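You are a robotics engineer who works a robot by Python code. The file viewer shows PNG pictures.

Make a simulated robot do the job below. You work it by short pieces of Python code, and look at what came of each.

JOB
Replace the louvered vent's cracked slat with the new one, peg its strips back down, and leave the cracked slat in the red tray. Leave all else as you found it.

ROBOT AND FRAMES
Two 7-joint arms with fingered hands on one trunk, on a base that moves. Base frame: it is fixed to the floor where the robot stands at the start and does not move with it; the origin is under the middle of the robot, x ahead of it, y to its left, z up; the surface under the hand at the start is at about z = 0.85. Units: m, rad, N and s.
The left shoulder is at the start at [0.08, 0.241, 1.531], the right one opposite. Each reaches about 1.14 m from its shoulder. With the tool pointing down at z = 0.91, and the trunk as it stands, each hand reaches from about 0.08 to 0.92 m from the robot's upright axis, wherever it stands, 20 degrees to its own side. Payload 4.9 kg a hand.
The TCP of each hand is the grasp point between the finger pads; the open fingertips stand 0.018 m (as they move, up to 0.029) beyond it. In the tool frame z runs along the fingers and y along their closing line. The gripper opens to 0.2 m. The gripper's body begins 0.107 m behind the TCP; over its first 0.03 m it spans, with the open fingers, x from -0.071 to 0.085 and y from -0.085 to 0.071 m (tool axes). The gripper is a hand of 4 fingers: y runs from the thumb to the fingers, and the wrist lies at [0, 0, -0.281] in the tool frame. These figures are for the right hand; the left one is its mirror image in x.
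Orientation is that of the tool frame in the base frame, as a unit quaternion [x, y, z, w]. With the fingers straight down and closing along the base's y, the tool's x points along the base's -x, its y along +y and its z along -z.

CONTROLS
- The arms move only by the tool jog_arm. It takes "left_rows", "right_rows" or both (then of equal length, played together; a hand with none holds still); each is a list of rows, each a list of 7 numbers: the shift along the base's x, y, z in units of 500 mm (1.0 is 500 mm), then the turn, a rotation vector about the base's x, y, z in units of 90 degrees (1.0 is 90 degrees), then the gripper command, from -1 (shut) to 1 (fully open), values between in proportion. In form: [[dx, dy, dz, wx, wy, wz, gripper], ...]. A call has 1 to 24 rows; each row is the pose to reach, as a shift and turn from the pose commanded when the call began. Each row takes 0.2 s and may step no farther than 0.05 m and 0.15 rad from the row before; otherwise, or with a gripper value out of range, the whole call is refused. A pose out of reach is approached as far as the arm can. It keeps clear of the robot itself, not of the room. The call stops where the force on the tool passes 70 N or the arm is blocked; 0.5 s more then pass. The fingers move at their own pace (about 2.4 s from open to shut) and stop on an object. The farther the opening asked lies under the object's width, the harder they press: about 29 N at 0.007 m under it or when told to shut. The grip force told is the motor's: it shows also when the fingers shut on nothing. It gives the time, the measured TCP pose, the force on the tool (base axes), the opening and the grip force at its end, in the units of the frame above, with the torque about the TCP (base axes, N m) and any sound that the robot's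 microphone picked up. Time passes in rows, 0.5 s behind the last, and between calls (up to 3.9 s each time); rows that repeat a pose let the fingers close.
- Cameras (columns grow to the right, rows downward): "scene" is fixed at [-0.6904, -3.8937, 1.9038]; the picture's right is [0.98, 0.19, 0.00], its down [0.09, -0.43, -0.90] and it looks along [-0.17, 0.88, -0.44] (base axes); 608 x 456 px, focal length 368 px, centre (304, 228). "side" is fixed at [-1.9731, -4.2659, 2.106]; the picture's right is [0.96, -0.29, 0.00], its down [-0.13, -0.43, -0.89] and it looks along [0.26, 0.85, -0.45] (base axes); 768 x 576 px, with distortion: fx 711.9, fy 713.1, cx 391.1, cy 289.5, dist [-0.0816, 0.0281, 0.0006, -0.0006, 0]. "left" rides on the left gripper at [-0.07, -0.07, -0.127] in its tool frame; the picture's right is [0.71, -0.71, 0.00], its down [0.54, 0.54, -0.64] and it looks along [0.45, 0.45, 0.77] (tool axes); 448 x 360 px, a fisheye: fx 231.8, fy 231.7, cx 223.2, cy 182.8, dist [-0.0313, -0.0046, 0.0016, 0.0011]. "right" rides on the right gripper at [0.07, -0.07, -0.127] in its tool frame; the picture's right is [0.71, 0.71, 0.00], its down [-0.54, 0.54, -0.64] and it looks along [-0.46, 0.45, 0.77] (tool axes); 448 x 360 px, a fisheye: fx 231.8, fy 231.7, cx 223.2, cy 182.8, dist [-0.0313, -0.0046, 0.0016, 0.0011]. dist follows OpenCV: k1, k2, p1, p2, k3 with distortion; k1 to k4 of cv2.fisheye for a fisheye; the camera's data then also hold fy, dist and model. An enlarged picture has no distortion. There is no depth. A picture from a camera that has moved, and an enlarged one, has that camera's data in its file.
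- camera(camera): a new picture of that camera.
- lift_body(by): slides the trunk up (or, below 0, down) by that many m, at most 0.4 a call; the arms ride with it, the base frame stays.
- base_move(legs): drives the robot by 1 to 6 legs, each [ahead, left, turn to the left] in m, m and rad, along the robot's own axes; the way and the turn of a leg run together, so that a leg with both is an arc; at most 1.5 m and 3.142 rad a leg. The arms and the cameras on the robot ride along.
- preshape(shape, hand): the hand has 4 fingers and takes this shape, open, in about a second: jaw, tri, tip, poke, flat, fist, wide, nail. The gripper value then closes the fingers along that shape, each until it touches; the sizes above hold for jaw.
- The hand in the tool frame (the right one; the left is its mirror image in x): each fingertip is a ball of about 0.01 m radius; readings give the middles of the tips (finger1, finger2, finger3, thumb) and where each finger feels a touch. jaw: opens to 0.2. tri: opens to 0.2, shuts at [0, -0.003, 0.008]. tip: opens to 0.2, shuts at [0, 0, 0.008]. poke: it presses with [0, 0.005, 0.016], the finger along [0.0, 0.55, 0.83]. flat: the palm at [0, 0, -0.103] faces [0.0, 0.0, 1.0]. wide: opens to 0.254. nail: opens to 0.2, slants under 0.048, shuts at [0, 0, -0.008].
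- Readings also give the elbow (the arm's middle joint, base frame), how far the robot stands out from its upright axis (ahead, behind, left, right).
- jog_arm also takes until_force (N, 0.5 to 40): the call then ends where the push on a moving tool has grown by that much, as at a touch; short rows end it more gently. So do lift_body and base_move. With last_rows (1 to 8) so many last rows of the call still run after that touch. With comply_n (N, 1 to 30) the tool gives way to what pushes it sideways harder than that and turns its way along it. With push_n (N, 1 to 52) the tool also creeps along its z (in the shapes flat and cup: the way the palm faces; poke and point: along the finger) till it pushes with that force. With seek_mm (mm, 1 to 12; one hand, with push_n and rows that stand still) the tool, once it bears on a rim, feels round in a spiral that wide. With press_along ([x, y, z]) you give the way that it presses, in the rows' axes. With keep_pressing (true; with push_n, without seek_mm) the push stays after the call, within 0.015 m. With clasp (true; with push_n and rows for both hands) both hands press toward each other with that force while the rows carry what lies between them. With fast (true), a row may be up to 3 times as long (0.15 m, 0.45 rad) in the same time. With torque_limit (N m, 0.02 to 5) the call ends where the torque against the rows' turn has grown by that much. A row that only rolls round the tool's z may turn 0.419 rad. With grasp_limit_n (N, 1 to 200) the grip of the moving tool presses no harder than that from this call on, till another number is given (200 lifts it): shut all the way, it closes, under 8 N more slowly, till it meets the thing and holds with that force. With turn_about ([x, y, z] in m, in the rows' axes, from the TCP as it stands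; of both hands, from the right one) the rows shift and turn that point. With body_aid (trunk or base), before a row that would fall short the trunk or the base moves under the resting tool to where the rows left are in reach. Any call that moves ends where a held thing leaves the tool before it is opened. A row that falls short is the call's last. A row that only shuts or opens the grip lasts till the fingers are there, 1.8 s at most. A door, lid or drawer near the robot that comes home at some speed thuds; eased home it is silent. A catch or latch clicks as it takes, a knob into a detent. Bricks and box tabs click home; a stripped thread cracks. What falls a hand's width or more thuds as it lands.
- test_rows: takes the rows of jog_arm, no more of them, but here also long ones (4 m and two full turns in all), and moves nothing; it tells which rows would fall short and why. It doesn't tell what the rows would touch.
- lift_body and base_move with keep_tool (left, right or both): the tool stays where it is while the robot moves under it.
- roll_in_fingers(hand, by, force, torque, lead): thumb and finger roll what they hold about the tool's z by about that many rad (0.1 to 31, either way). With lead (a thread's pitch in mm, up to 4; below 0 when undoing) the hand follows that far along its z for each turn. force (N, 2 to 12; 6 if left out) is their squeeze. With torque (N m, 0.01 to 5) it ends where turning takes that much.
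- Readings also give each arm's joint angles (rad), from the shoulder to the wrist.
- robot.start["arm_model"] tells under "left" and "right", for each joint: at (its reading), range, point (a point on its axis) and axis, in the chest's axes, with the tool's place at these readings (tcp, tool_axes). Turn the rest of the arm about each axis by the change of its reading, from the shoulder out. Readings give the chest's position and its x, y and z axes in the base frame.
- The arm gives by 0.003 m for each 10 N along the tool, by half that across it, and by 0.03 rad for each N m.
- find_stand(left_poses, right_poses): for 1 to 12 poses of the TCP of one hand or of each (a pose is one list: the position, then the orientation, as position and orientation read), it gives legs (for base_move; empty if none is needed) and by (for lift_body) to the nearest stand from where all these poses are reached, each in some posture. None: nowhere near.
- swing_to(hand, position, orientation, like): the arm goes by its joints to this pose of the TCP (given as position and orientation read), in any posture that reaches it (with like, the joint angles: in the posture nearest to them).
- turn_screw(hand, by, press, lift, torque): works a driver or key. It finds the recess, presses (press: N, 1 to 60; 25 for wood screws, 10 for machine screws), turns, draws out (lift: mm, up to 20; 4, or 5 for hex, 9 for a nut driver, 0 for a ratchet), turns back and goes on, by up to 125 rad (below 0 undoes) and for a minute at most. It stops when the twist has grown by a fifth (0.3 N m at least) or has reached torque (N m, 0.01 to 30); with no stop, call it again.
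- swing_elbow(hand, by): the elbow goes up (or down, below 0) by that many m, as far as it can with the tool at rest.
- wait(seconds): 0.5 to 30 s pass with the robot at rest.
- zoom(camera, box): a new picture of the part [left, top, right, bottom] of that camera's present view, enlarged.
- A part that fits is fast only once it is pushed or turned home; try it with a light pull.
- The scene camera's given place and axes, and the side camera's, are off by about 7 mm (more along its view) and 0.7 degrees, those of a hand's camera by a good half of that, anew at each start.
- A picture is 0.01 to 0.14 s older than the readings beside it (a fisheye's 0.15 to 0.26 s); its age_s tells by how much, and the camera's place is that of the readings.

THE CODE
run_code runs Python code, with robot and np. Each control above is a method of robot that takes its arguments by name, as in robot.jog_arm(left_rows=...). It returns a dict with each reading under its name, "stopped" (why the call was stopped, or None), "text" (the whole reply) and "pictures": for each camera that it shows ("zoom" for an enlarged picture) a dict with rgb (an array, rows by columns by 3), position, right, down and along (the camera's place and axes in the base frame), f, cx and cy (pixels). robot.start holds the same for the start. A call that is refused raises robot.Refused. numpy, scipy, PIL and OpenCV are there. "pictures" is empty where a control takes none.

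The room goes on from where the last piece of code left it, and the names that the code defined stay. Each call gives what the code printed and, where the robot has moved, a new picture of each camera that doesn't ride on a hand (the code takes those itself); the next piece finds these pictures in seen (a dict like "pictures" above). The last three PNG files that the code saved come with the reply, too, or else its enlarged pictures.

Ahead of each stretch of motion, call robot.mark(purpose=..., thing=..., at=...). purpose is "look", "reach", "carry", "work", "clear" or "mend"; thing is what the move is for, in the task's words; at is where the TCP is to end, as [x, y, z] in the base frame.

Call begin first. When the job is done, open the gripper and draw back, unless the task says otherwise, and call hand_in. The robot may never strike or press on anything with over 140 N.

Request:
begin()

```text
The code runs in /workdir/runs/start0.
t: 0.0
left_position: [0.7323, 0.3283, 1.0222]
left_orientation: [0.0, 1.0, 0.0, -0.001]
left_ft_force: [0.9, -0.1, 0.1]
left_ft_torque: [0.02, 0.01, 0.03]
left_finger_gap: 0.2
left_finger_force: 0.1
left_shape: jaw
left_fingertips: [[-0.1098, -0.0005, 0.0081], [0.0003, 0.1099, 0.0078], [0.1096, -0.0001, 0.0078], [0.0004, -0.1103, 0.008]]
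left_joint angles: [0.035, 0.534, 0.145, 1.485, -0.08, -2.011, 1.377]
left_elbow: [0.3401, 0.2549, 1.1663]
right_position: [0.6395, -0.2014, 1.1051]
right_orientation: [0.0, 1.0, 0.0, 0.0]
right_ft_force: [0.6, 0.7, -0.6]
right_ft_torque: [0.02, 0.0, -0.05]
right_finger_gap: 0.1999
right_finger_force: 0.1
right_shape: jaw
right_fingertips: [[0.1085, 0.0001, 0.0088], [0.0, 0.1097, 0.0079], [-0.1089, 0.0002, 0.0088], [0.0003, -0.1106, 0.0077]]
right_joint angles: [0.796, 0.815, -1.246, 1.887, 0.869, -2.018, -0.777]
right_elbow: [0.3393, -0.4528, 1.2339]
trunk travel left (down, up): [-0.549, 0.291]
robot x, y, heading: [0.0004, -0.0002, -0.005]
stands out: [0.853, 0.3, 0.449, 0.543]
chest position: [0.0073, -0.0012, 1.532]
chest axes: [[1.0, 0.0, -0.0047], [0.0, 1.0, 0.0003], [0.0047, -0.0003, 1.0]]
at 0 s; pictures: scene, side
```

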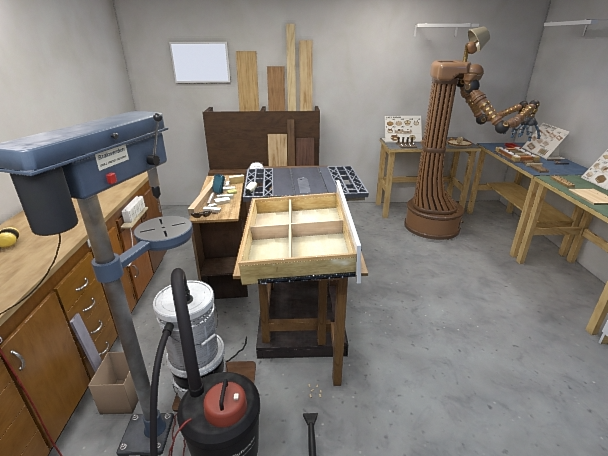

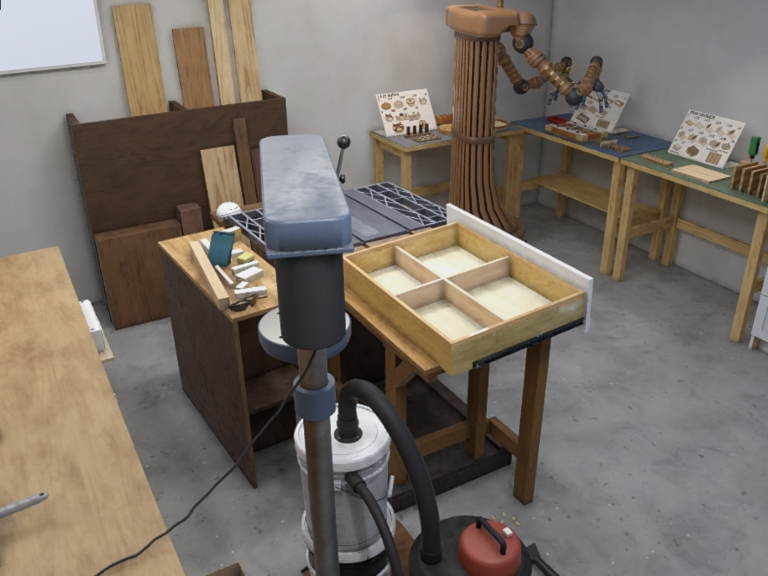

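```python
from PIL import Image
import cv2
def sv(p,name,scale=1):
    im=Image.fromarray(p['rgb'])
    if scale!=1: im=im.resize((int(im.width*scale),int(im.height*scale)),Image.LANCZOS)
    im.save(name)
print(robot.start.keys())
print(robot.start['arm_model'])
a=robot.zoom(camera='side',box=[510,70,670,190]); sv(a['pictures']['zoom'],'z1.png')
l=robot.camera(camera='left'); r=robot.camera(camera='right')
sv(l['pictures']['left'],'l.png',2); sv(r['pictures']['right'],'r.png',2)
print({k:v for k,v in l['pictures']['left'].items() if k!='rgb'})
print({k:v for k,v in r['pictures']['right'].items() if k!='rgb'})
print({k:v for k,v in a['pictures']['zoom'].items() if k!='rgb'})
```

```text
dict_keys(['stopped', 'text', 't', 'left_position', 'left_orientation', 'left_ft_force', 'left_ft_torque', 'left_finger_gap', 'left_finger_force', 'left_shape', 'left_fingertips', 'left_joint angles', 'left_elbow', 'right_position', 'right_orientation', 'right_ft_force', 'right_ft_torque', 'right_finger_gap', 'right_finger_force', 'right_shape', 'right_fingertips', 'right_joint angles', 'right_elbow', 'trunk travel left (down, up)', 'robot x, y, heading', 'stands out', 'chest position', 'chest axes', 'pictures', 'arm_model'])
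{'left': {'at': [0.03543, 0.53442, 0.14416, 1.48545, -0.08029, -2.01027, 1.37654], 'range': [[-1.8675, 1.8675], [-1.15192, 2.16421], [-2.56563, 2.56563], [0.03491, 2.56563], [-2.86234, 2.86234], [-2.00713, 2.00713], [-3.00197, 3.00197]], 'point': [[0.0722, 0.2415, 0.1107], [0.0728, 0.2414, 0.0004], [0.1416, 0.2438, -0.1147], [0.3371, 0.2566, -0.3623], [0.4721, 0.2798, -0.3423], [0.7204, 0.3288, -0.2208], [0.721, 0.3288, -0.2908]], 'axis': [[-0.0047, 0.0003, 1.0], [0.0354, -0.9994, 0.0005], [-0.5131, -0.0178, 0.8582], [0.1582, -0.9846, 0.0742], [-0.8843, -0.1747, -0.4329], [0.1929, -0.9812, 0.0019], [-0.0084, 0.0003, 1.0]], 'slides': [False, False, False, False, False, False, False], 'tcp': [0.7227, 0.3287, -0.5015], 'tool_axes': [[-1.0, 0.0001, -0.0084], [0.0001, 1.0, -0.0003], [0.0084, -0.0003, -1.0]]}, 'right': {'at': [0.79657, 0.81507, -1.24634, 1.8867, 0.86882, -2.01673, -0.77754], 'range': [[-1.8675, 1.8675], [-1.15192, 2.16421], [-2.56563, 2.56563], [0.03491, 2.56563], [-2.86234, 2.86234], [-2.00713, 2.00713], [-3.00197, 3.00197]], 'point': [[0.0722, -0.2404, 0.1109], [0.0728, -0.2404, 0.0006], [0.1415, -0.3103, -0.0911], [0.3361, -0.4523, -0.2952], [0.45, -0.3813, -0.2614], [0.6267, -0.2008, -0.1389], [0.6273, -0.2008, -0.2089]], 'axis': [[0.0047, -0.0003, -1.0], [-0.715, -0.6991, -0.0032], [0.5121, -0.5206, -0.6832], [0.2233, -0.6874, 0.6911], [0.6292, 0.6431, 0.4364], [0.7126, -0.7015, 0.0064], [0.0085, -0.0005, -1.0]], 'slides': [False, False, False, False, False, False, False], 'tcp': [0.6291, -0.2009, -0.4196], 'tool_axes': [[-1.0, 0.0001, -0.0085], [0.0001, 1.0, -0.0005], [0.0085, -0.0005, -1.0]]}}
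{'position': array([0.8036, 0.2595, 1.1485]), 'right': array([-0.707 , -0.7072,  0.001 ]), 'down': array([-0.5407,  0.5413,  0.6439]), 'along': array([-0.4559,  0.4547, -0.7651]), 'f': 231.8, 'cx': 223.2, 'cy': 182.8, 'fy': 231.7, 'dist': array([-0.0313, -0.0046,  0.0016,  0.0011]), 'model': 'fisheye', 'age_s': 0.168}
{'position': array([ 0.5699, -0.2712,  1.2344]), 'right': array([-0.7078,  0.7065,  0.0008]), 'down': array([0.5417, 0.5419, 0.6425]), 'along': array([ 0.4535,  0.4551, -0.7663]), 'f': 231.8, 'cx': 223.2, 'cy': 182.8, 'fy': 231.7, 'dist': array([-0.0313, -0.0046,  0.0016,  0.0011]), 'model': 'fisheye', 'age_s': 0.235}
{'position': array([-1.9731, -4.2659,  2.106 ]), 'right': array([ 0.9561, -0.2931,  0.    ]), 'down': array([-0.1317, -0.4298, -0.8933]), 'along': array([ 0.2618,  0.854 , -0.4495]), 'f': 3307.4, 'cx': -554.9, 'cy': 1039.5, 'age_s': 0.078}
at 0 s; pictures: z1.png, l.png, r.png
```

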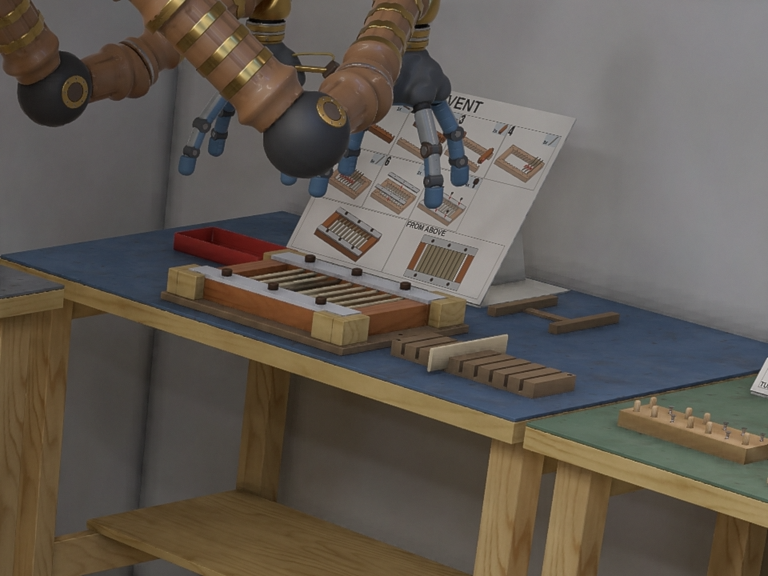

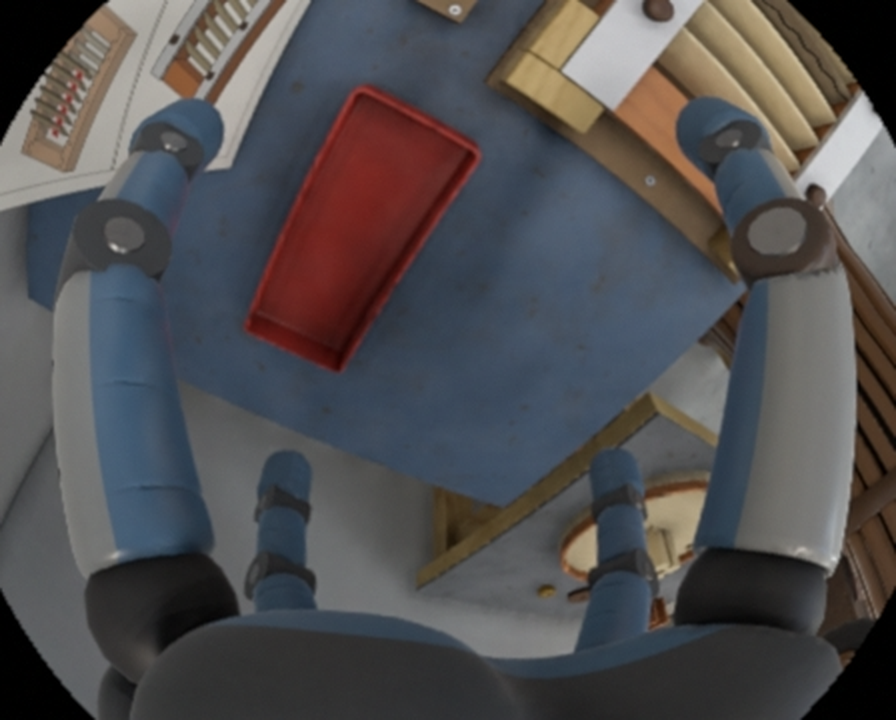

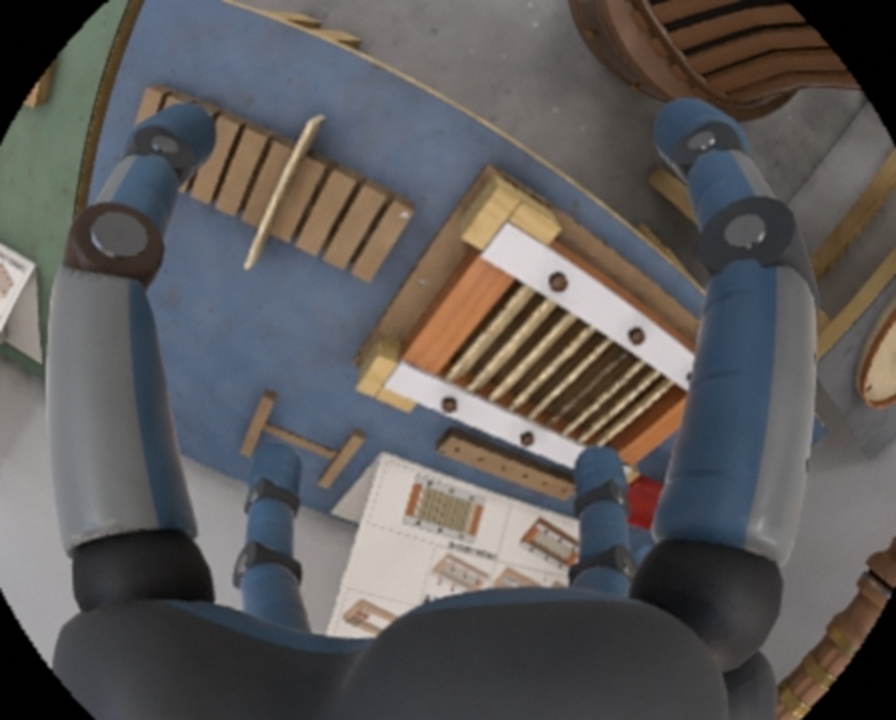

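```python
a=robot.zoom(camera='side',box=[565,85,635,137]); sv(a['pictures']['zoom'],'z1.png')
a=robot.zoom(camera='right',box=[170,70,370,250]); sv(a['pictures']['zoom'],'z2.png')
print(a['pictures']['zoom']['rgb'].shape, {k:v for k,v in a['pictures']['zoom'].items() if k!='rgb'})
a=robot.zoom(camera='scene',box=[485,110,575,178]); sv(a['pictures']['zoom'],'z3.png')
```

```text
(448, 448, 3) {'position': array([ 0.5699, -0.2712,  1.2344]), 'right': array([-0.7078,  0.7065,  0.0008]), 'down': array([0.5417, 0.5419, 0.6425]), 'along': array([ 0.4535,  0.4551, -0.7663]), 'f': 406.5, 'cx': 104.5, 'cy': 283.3, 'age_s': 0.235}
at 0 s; pictures: z1.png, z2.png, z3.png
```

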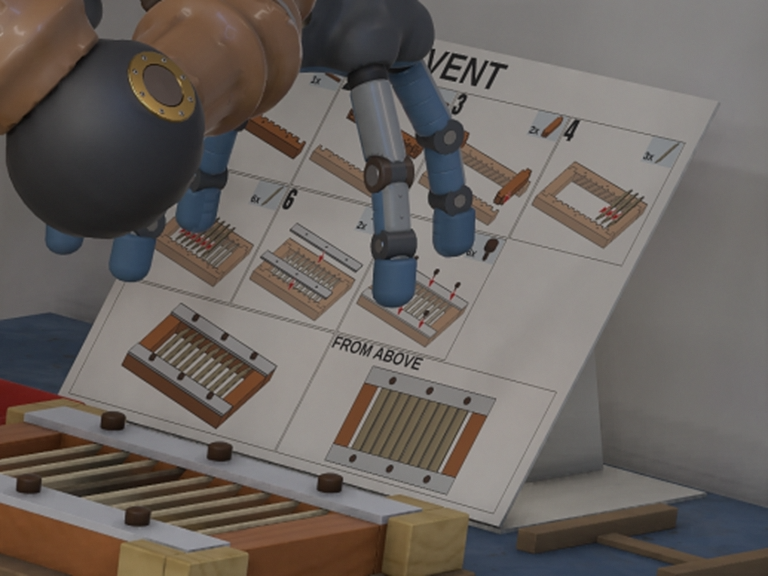

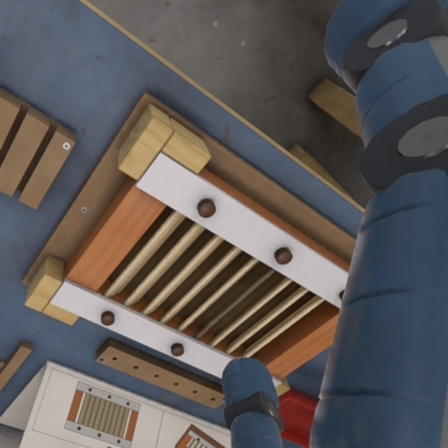

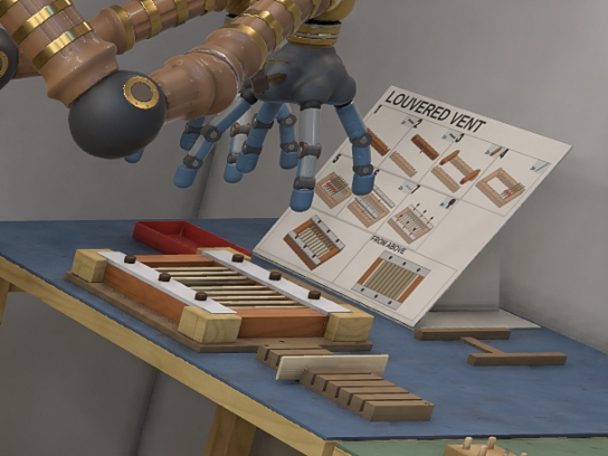

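```python
Z={}
def zm(cam,box,name,scale=2):
    a=robot.zoom(camera=cam,box=list(box))['pictures']['zoom']; Z[name]=a; sv(a,name+'.png',scale); return a
zm('right',[215,100,305,190],'r_a')
zm('right',[260,140,350,230],'r_b')
zm('right',[200,180,300,280],'r_c')
```

```text
at 0 s; pictures: r_a.png, r_b.png, r_c.png
```

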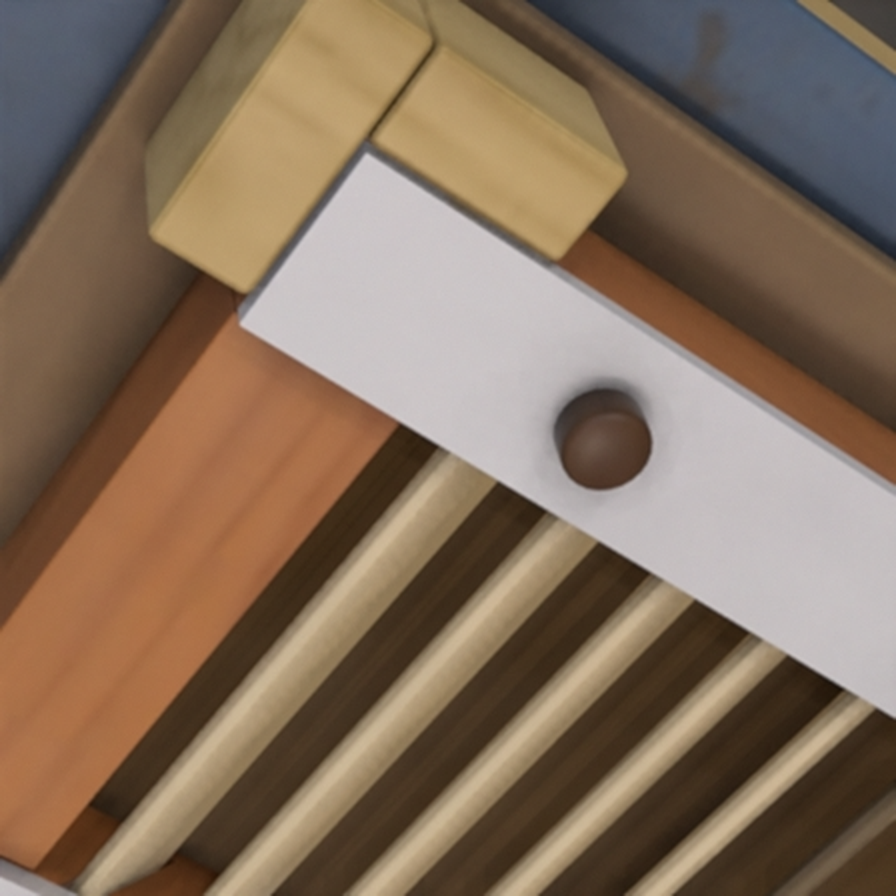

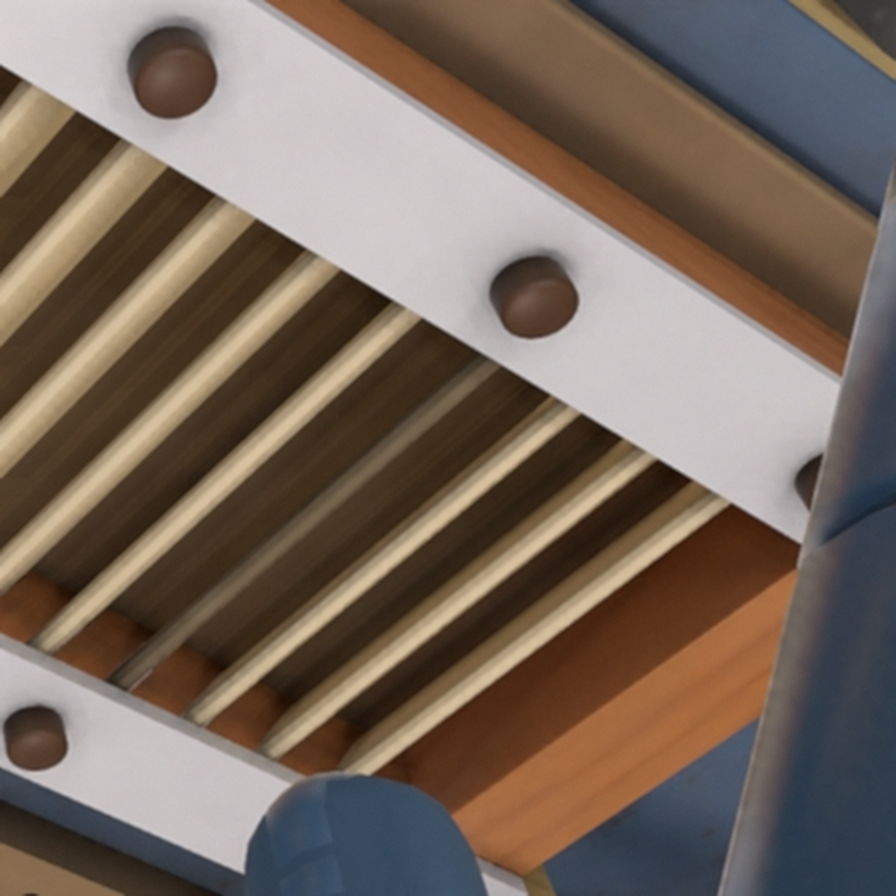

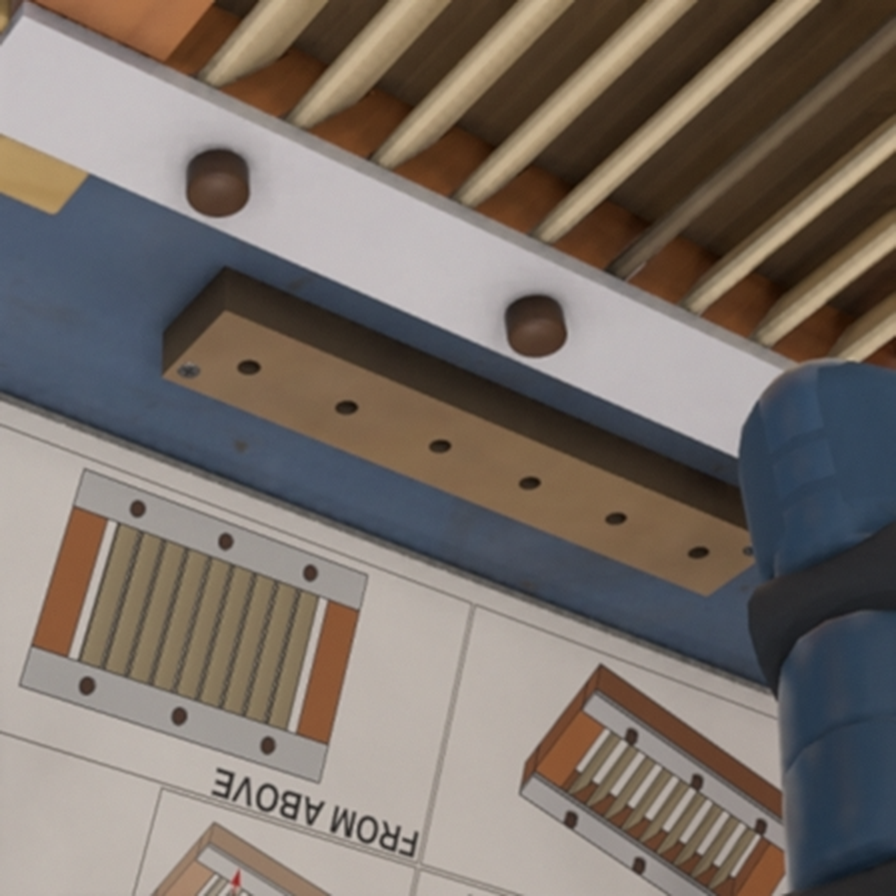

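```python
zm('right',[70,35,220,155],'r_d')
zm('left',[290,0,448,130],'l_a')
zm('side',[540,116,612,150],'s_a',1.5)
```

```text
at 0 s; pictures: r_d.png, l_a.png, s_a.png
```

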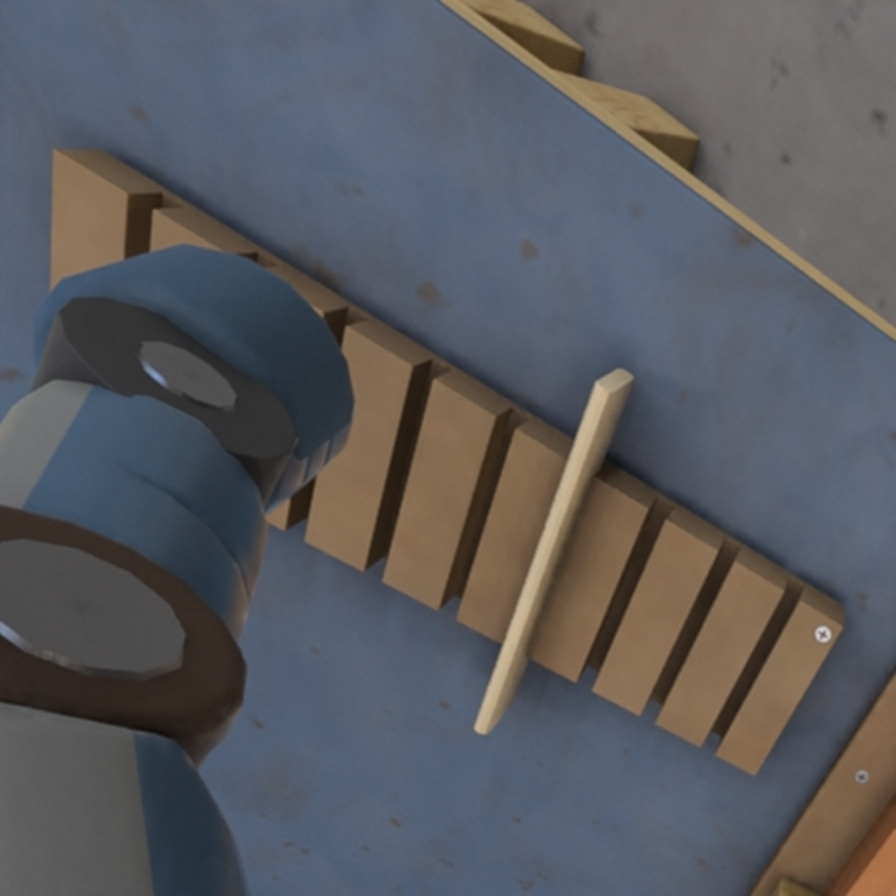

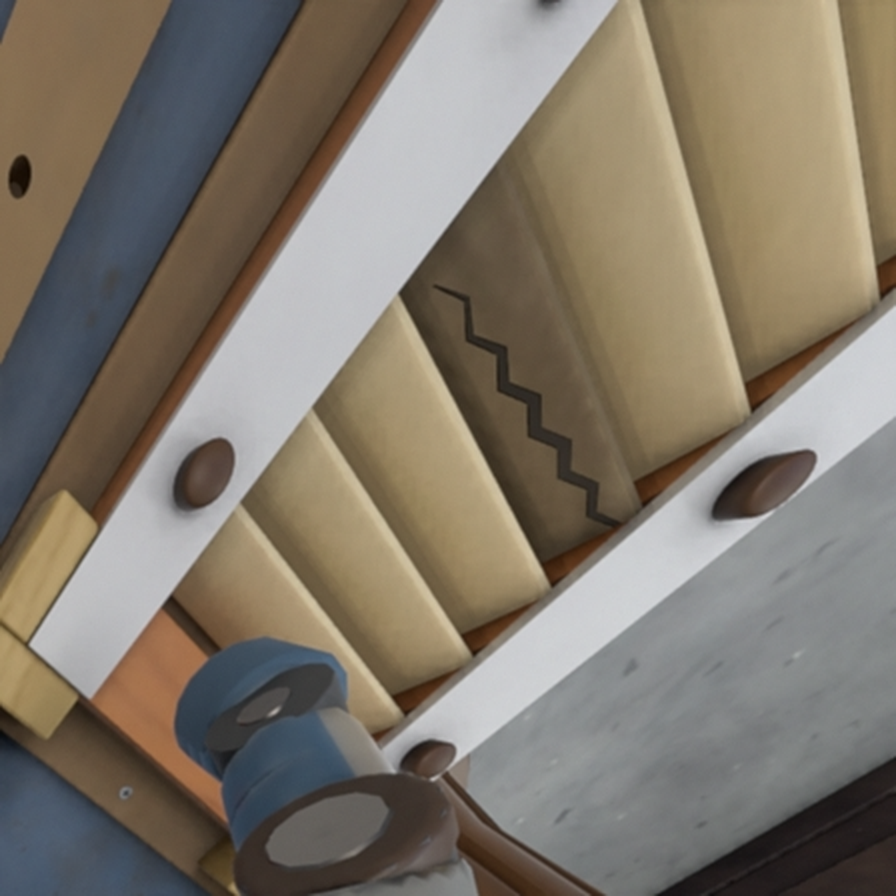

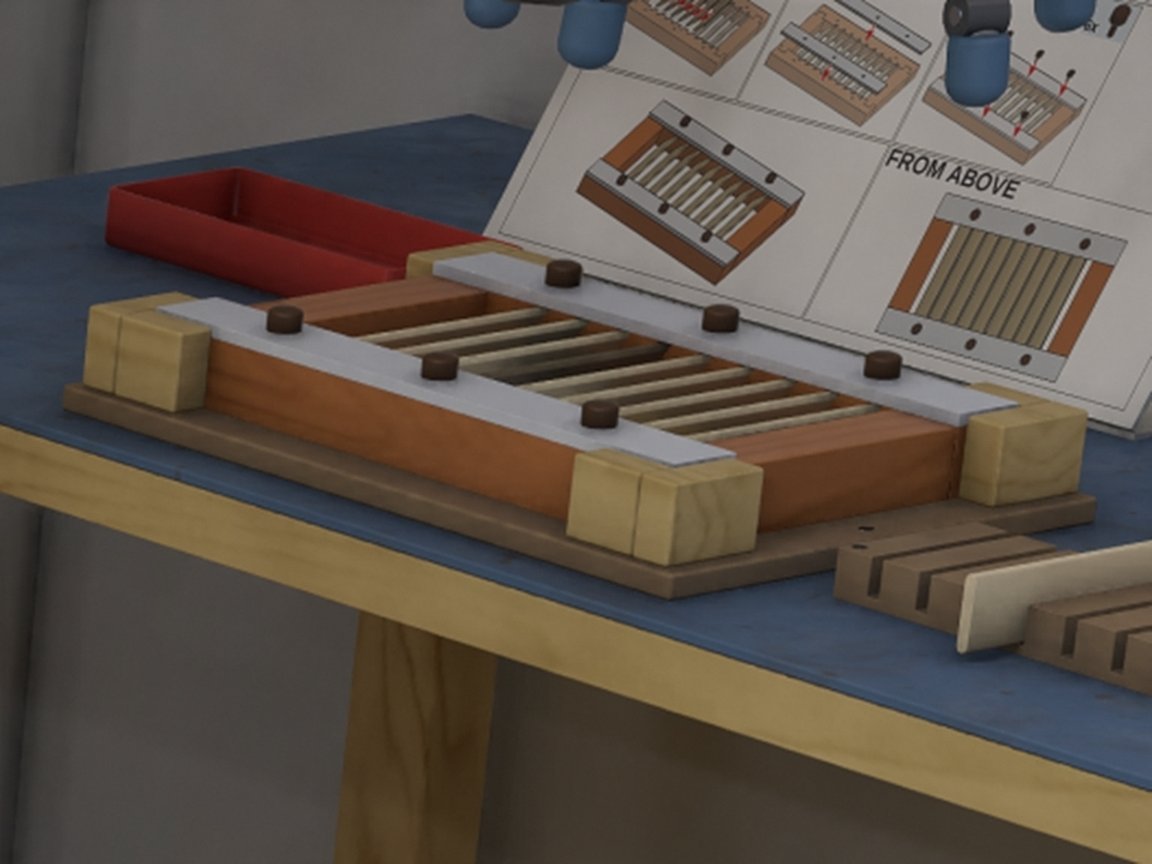

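```python
from scipy.spatial.transform import Rotation as Rot
from scipy.optimize import least_squares
np.set_printoptions(precision=4,suppress=True,linewidth=150)
def ray(p,u,v):
    f=p['f']; fy=p.get('fy',f)
    x=(u-p['cx'])/f; y=(v-p['cy'])/fy
    if p.get('model')=='fisheye':
        K=np.array([[f,0,p['cx']],[0,fy,p['cy']],[0,0,1]])
        x,y=cv2.fisheye.undistortPoints(np.array([[[u,v]]],float),K,np.array(p['dist'],float))[0,0]
    elif 'dist' in p:
        K=np.array([[f,0,p['cx']],[0,fy,p['cy']],[0,0,1]])
        x,y=cv2.undistortPoints(np.array([[[u,v]]],float),K,np.array(p['dist'],float))[0,0]
    d=x*np.array(p['right'])+y*np.array(p['down'])+np.array(p['along'])
    return np.array(p['position']),d/np.linalg.norm(d)
def proj(p,X):
    X=np.atleast_2d(X)-np.array(p['position'])
    c=np.stack([X@p['right'],X@p['down'],X@p['along']],1)
    f=p['f']; fy=p.get('fy',f)
    if p.get('model')=='fisheye':
        r=np.hypot(c[:,0],c[:,1]); th=np.arctan2(r,c[:,2]); k=p['dist']
        td=th*(1+k[0]*th**2+k[1]*th**4+k[2]*th**6+k[3]*th**8)
        return np.stack([p['cx']+f*td*c[:,0]/r,p['cy']+fy*td*c[:,1]/r],1)
    return np.stack([p['cx']+f*c[:,0]/c[:,2],p['cy']+fy*c[:,1]/c[:,2]],1)
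def R2(name,u,v,s=2): return ray(Z[name],(u+0.5)/s-0.5,(v+0.5)/s-0.5)
def onz(r,z): o,d=r; return o+d*(z-o[2])/d[2]
def tri(*rs):
    A=np.zeros((3,3));b=np.zeros(3)
    for o,d in rs:
        M=np.eye(3)-np.outer(d,d);A+=M;b+=M@o
    X=np.linalg.solve(A,b)
    return X,[round(float(np.linalg.norm(np.cross(X-o,d))),4) for o,d in rs]
print('near mid peg',tri(R2('r_b',538,303),R2('l_a',782,477)))
print('near strip inner edge at cracked',tri(R2('r_b',490,365),R2('l_a',640,510)))
zm('left',[235,0,345,90],'l_b')
zm('left',[110,30,260,195],'l_c')
zm('right',[110,185,200,255],'r_e')
```

```text
near mid peg (array([0.6133, 0.0208, 0.9113]), [0.0011, 0.0011])
near strip inner edge at cracked (array([0.6293, 0.0425, 0.8979]), [0.0013, 0.0013])
at 0 s; pictures: l_b.png, l_c.png, r_e.png
```

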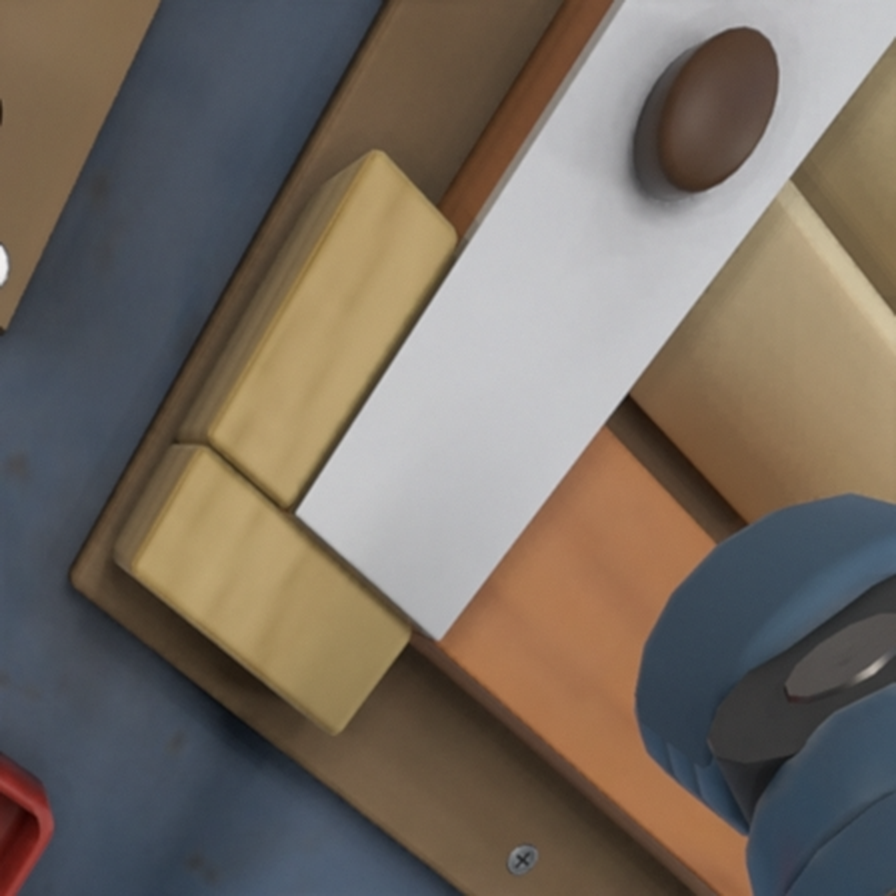

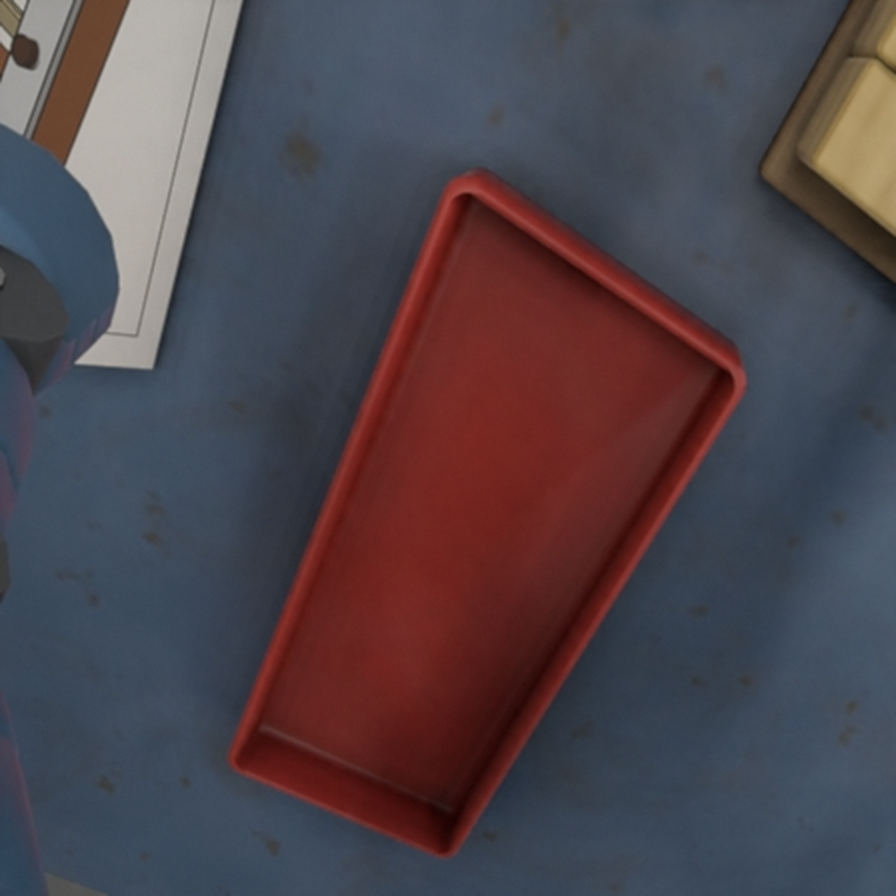

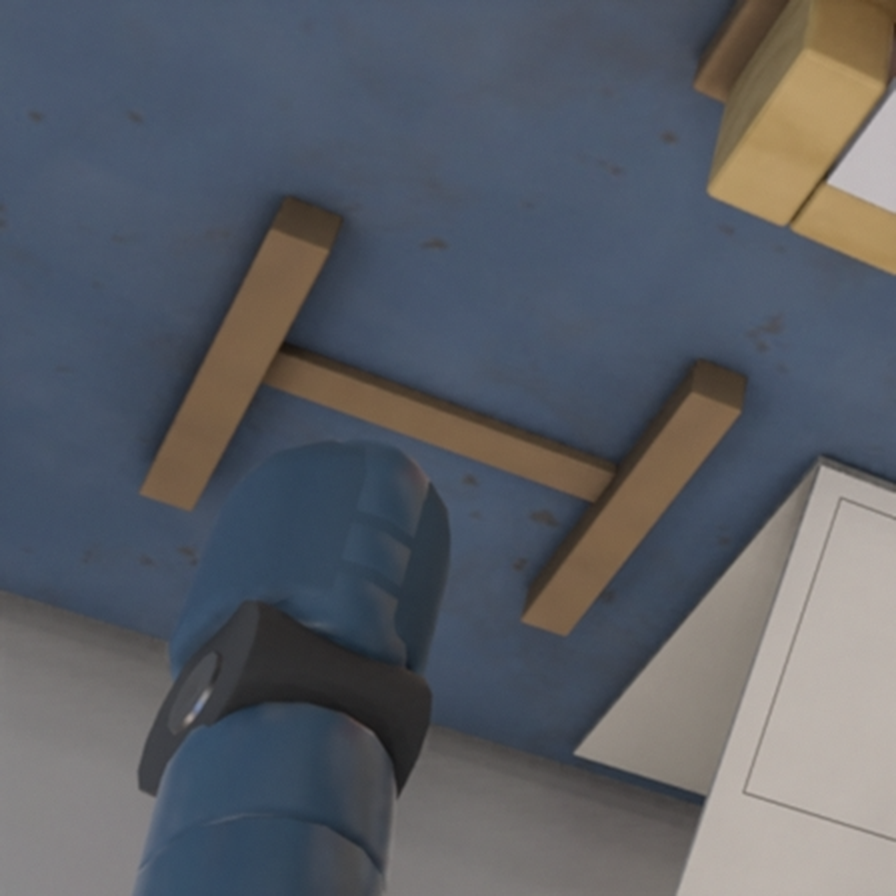

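```python
zs=0.900; zp=0.910
P=lambda n,u,v,z,s=2: onz(R2(n,u,v,s),z)
print('pegs near',P('r_a',607,451,zp),P('r_b',538,303,zp),P('l_a',782,477,zp),P('l_a',432,756,zp))
print('pegs far',P('r_c',217,192,zp),P('r_c',537,334,zp),P('l_b',718,108,zp))
print('near strip corners',P('r_a',368,150,zs),P('r_a',240,323,zs),P('r_b',838,380,zs),P('r_b',800,542,zs))
print('far strip corners',P('l_b',296,514,zs),P('l_b',440,640,zs),P('r_c',22,12,zs),P('r_c',780,362,zs),P('r_c',738,458,zs))
for z in (0.865,0.87,0.875):
    print('holes',z,[P('r_c',u,v,z) for u,v in [(248,367),(346,407),(440,446),(529,483),(616,518),(698,552)]],P('l_a',20,176,z))
print('rest',[P('r_e',u,v,0.862) for u,v in [(274,229),(328,248),(140,492),(191,511),(690,392),(742,410),(522,621),(566,636)]])
print('tray',[P('l_c',u,v,0.88) for u,v in [(462,172),(748,368),(448,858),(228,762)]])
print('new slat',[P('r_d',u,v,0.888) for u,v in [(606,388),(482,730)]])
print('rack',[P('r_d',u,v,0.872) for u,v in [(54,150),(842,630),(755,774),(305,540)]])
def ortho(p,x0,x1,y0,y1,z,res=0.0005):
    xs=np.arange(x1,x0,-res); ys=np.arange(y1,y0,-res)
    X,Y=np.meshgrid(xs,ys,indexing='ij')
    pts=np.stack([X.ravel(),Y.ravel(),np.full(X.size,z)],1)
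    uv=proj(p,pts).astype(np.float32).reshape(X.shape+(2,))
    return cv2.remap(p['rgb'],uv[...,0],uv[...,1],cv2.INTER_CUBIC)
R0=robot.camera(camera='right')['pictures']['right']; L0=robot.camera(camera='left')['pictures']['left']
Image.fromarray(ortho(R0,0.45,1.15,-0.55,0.55,0.87,0.001)).save('o1.png')
Image.fromarray(ortho(L0,0.45,1.15,-0.55,0.55,0.87,0.001)).save('o2.png')
```

```text
pegs near [ 0.6353 -0.074   0.91  ] [0.6126 0.0227 0.91  ] [0.6134 0.0193 0.91  ] [0.5923 0.1187 0.91  ]
pegs far [ 0.7979 -0.0379  0.91  ] [0.7752 0.06   0.91  ] [0.7523 0.1566 0.91  ]
near strip corners [ 0.632  -0.1415  0.9   ] [ 0.6674 -0.1335  0.9   ] [0.5772 0.0986 0.9   ] [0.6053 0.1408 0.9   ]
far strip corners [0.7541 0.2246 0.9   ] [0.7189 0.2161 0.9   ] [ 0.7953 -0.1053  0.9   ] [0.7412 0.1273 0.9   ] [0.7744 0.1554 0.9   ]
holes 0.865 [array([0.8762, 0.0553, 0.865 ]), array([0.868, 0.091, 0.865]), array([0.8599, 0.127 , 0.865 ]), array([0.8519, 0.1627, 0.865 ]), array([0.8434, 0.1985, 0.865 ]), array([0.8354, 0.2341, 0.865 ])] [0.8485 0.1548 0.865 ]
holes 0.87 [array([0.8721, 0.0508, 0.87  ]), array([0.8639, 0.0861, 0.87  ]), array([0.856 , 0.1217, 0.87  ]), array([0.8481, 0.1568, 0.87  ]), array([0.8397, 0.1921, 0.87  ]), array([0.8318, 0.2272, 0.87  ])] [0.8477 0.1567 0.87  ]
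holes 0.875 [array([0.8679, 0.0464, 0.875 ]), array([0.8599, 0.0812, 0.875 ]), array([0.852 , 0.1163, 0.875 ]), array([0.8443, 0.1509, 0.875 ]), array([0.836 , 0.1858, 0.875 ]), array([0.8283, 0.2204, 0.875 ])] [0.8469 0.1585 0.875 ]
rest [array([ 0.9772, -0.1692,  0.862 ]), array([ 0.9733, -0.1554,  0.862 ]), array([ 1.1041, -0.1409,  0.862 ]), array([ 1.1016, -0.1255,  0.862 ]), array([ 0.9511, -0.0516,  0.862 ]), array([ 0.9467, -0.0362,  0.862 ]), array([ 1.078 , -0.0219,  0.862 ]), array([ 1.0748, -0.0071,  0.862 ])]
tray [array([0.8225, 0.3087, 0.88  ]), array([0.7439, 0.2895, 0.88  ]), array([0.6973, 0.484 , 0.88  ]), array([0.7783, 0.502 , 0.88  ])]
new slat [array([ 0.6775, -0.3041,  0.888 ]), array([ 0.8194, -0.2721,  0.888 ])]
rack [array([ 0.7468, -0.4572,  0.872 ]), array([ 0.6875, -0.1912,  0.872 ]), array([ 0.7639, -0.1745,  0.872 ]), array([ 0.806 , -0.3586,  0.872 ])]
at 0 s; pictures: o1.png, o2.png
```

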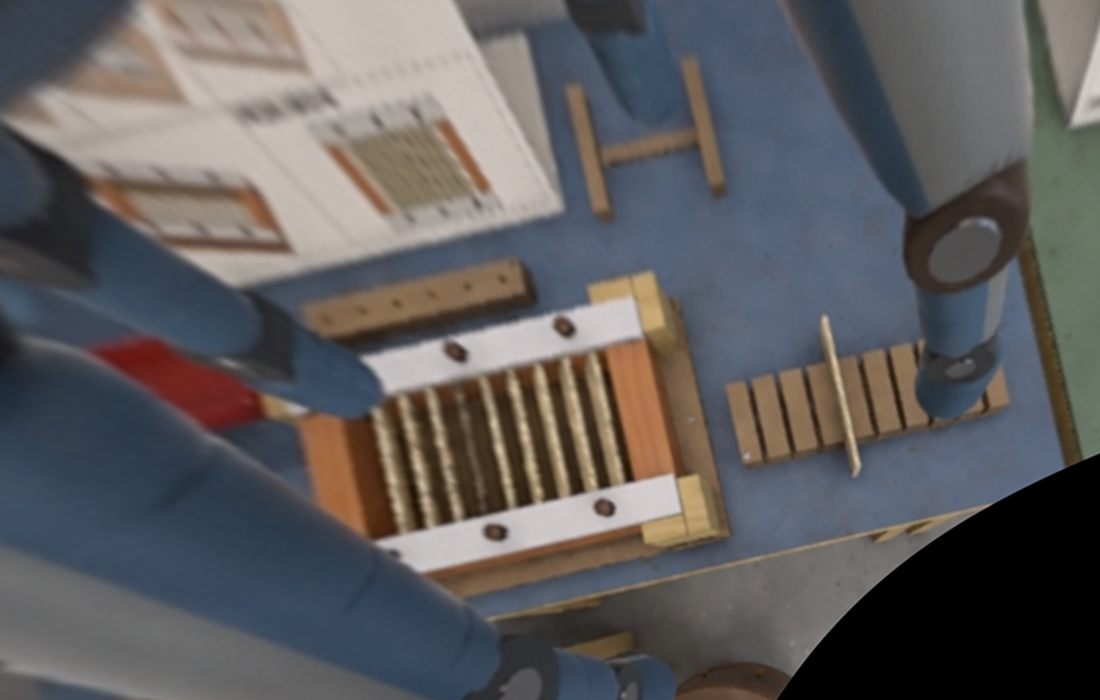

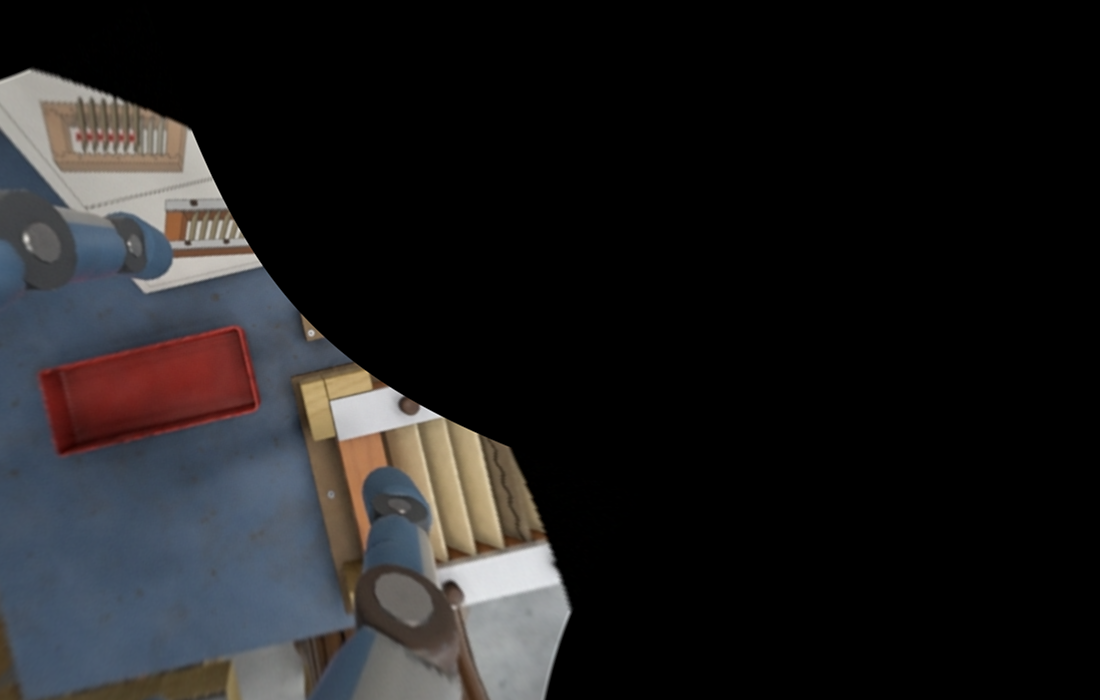

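```python
zm('side',[590,138,634,156],'s_b',1.5)
zm('side',[560,125,584,143],'s_c',1.5)
zm('scene',[506,108,546,146],'c_a',1.5)
for n in ('s_b','s_c','c_a'): print(n,Z[n]['rgb'].shape,Z[n]['f'])
```

```text
s_b (576, 768, 3) 10820.8
s_c (576, 768, 3) 10820.8
c_a (456, 608, 3) 4416.9
at 0 s; pictures: s_b.png, s_c.png, c_a.png
```

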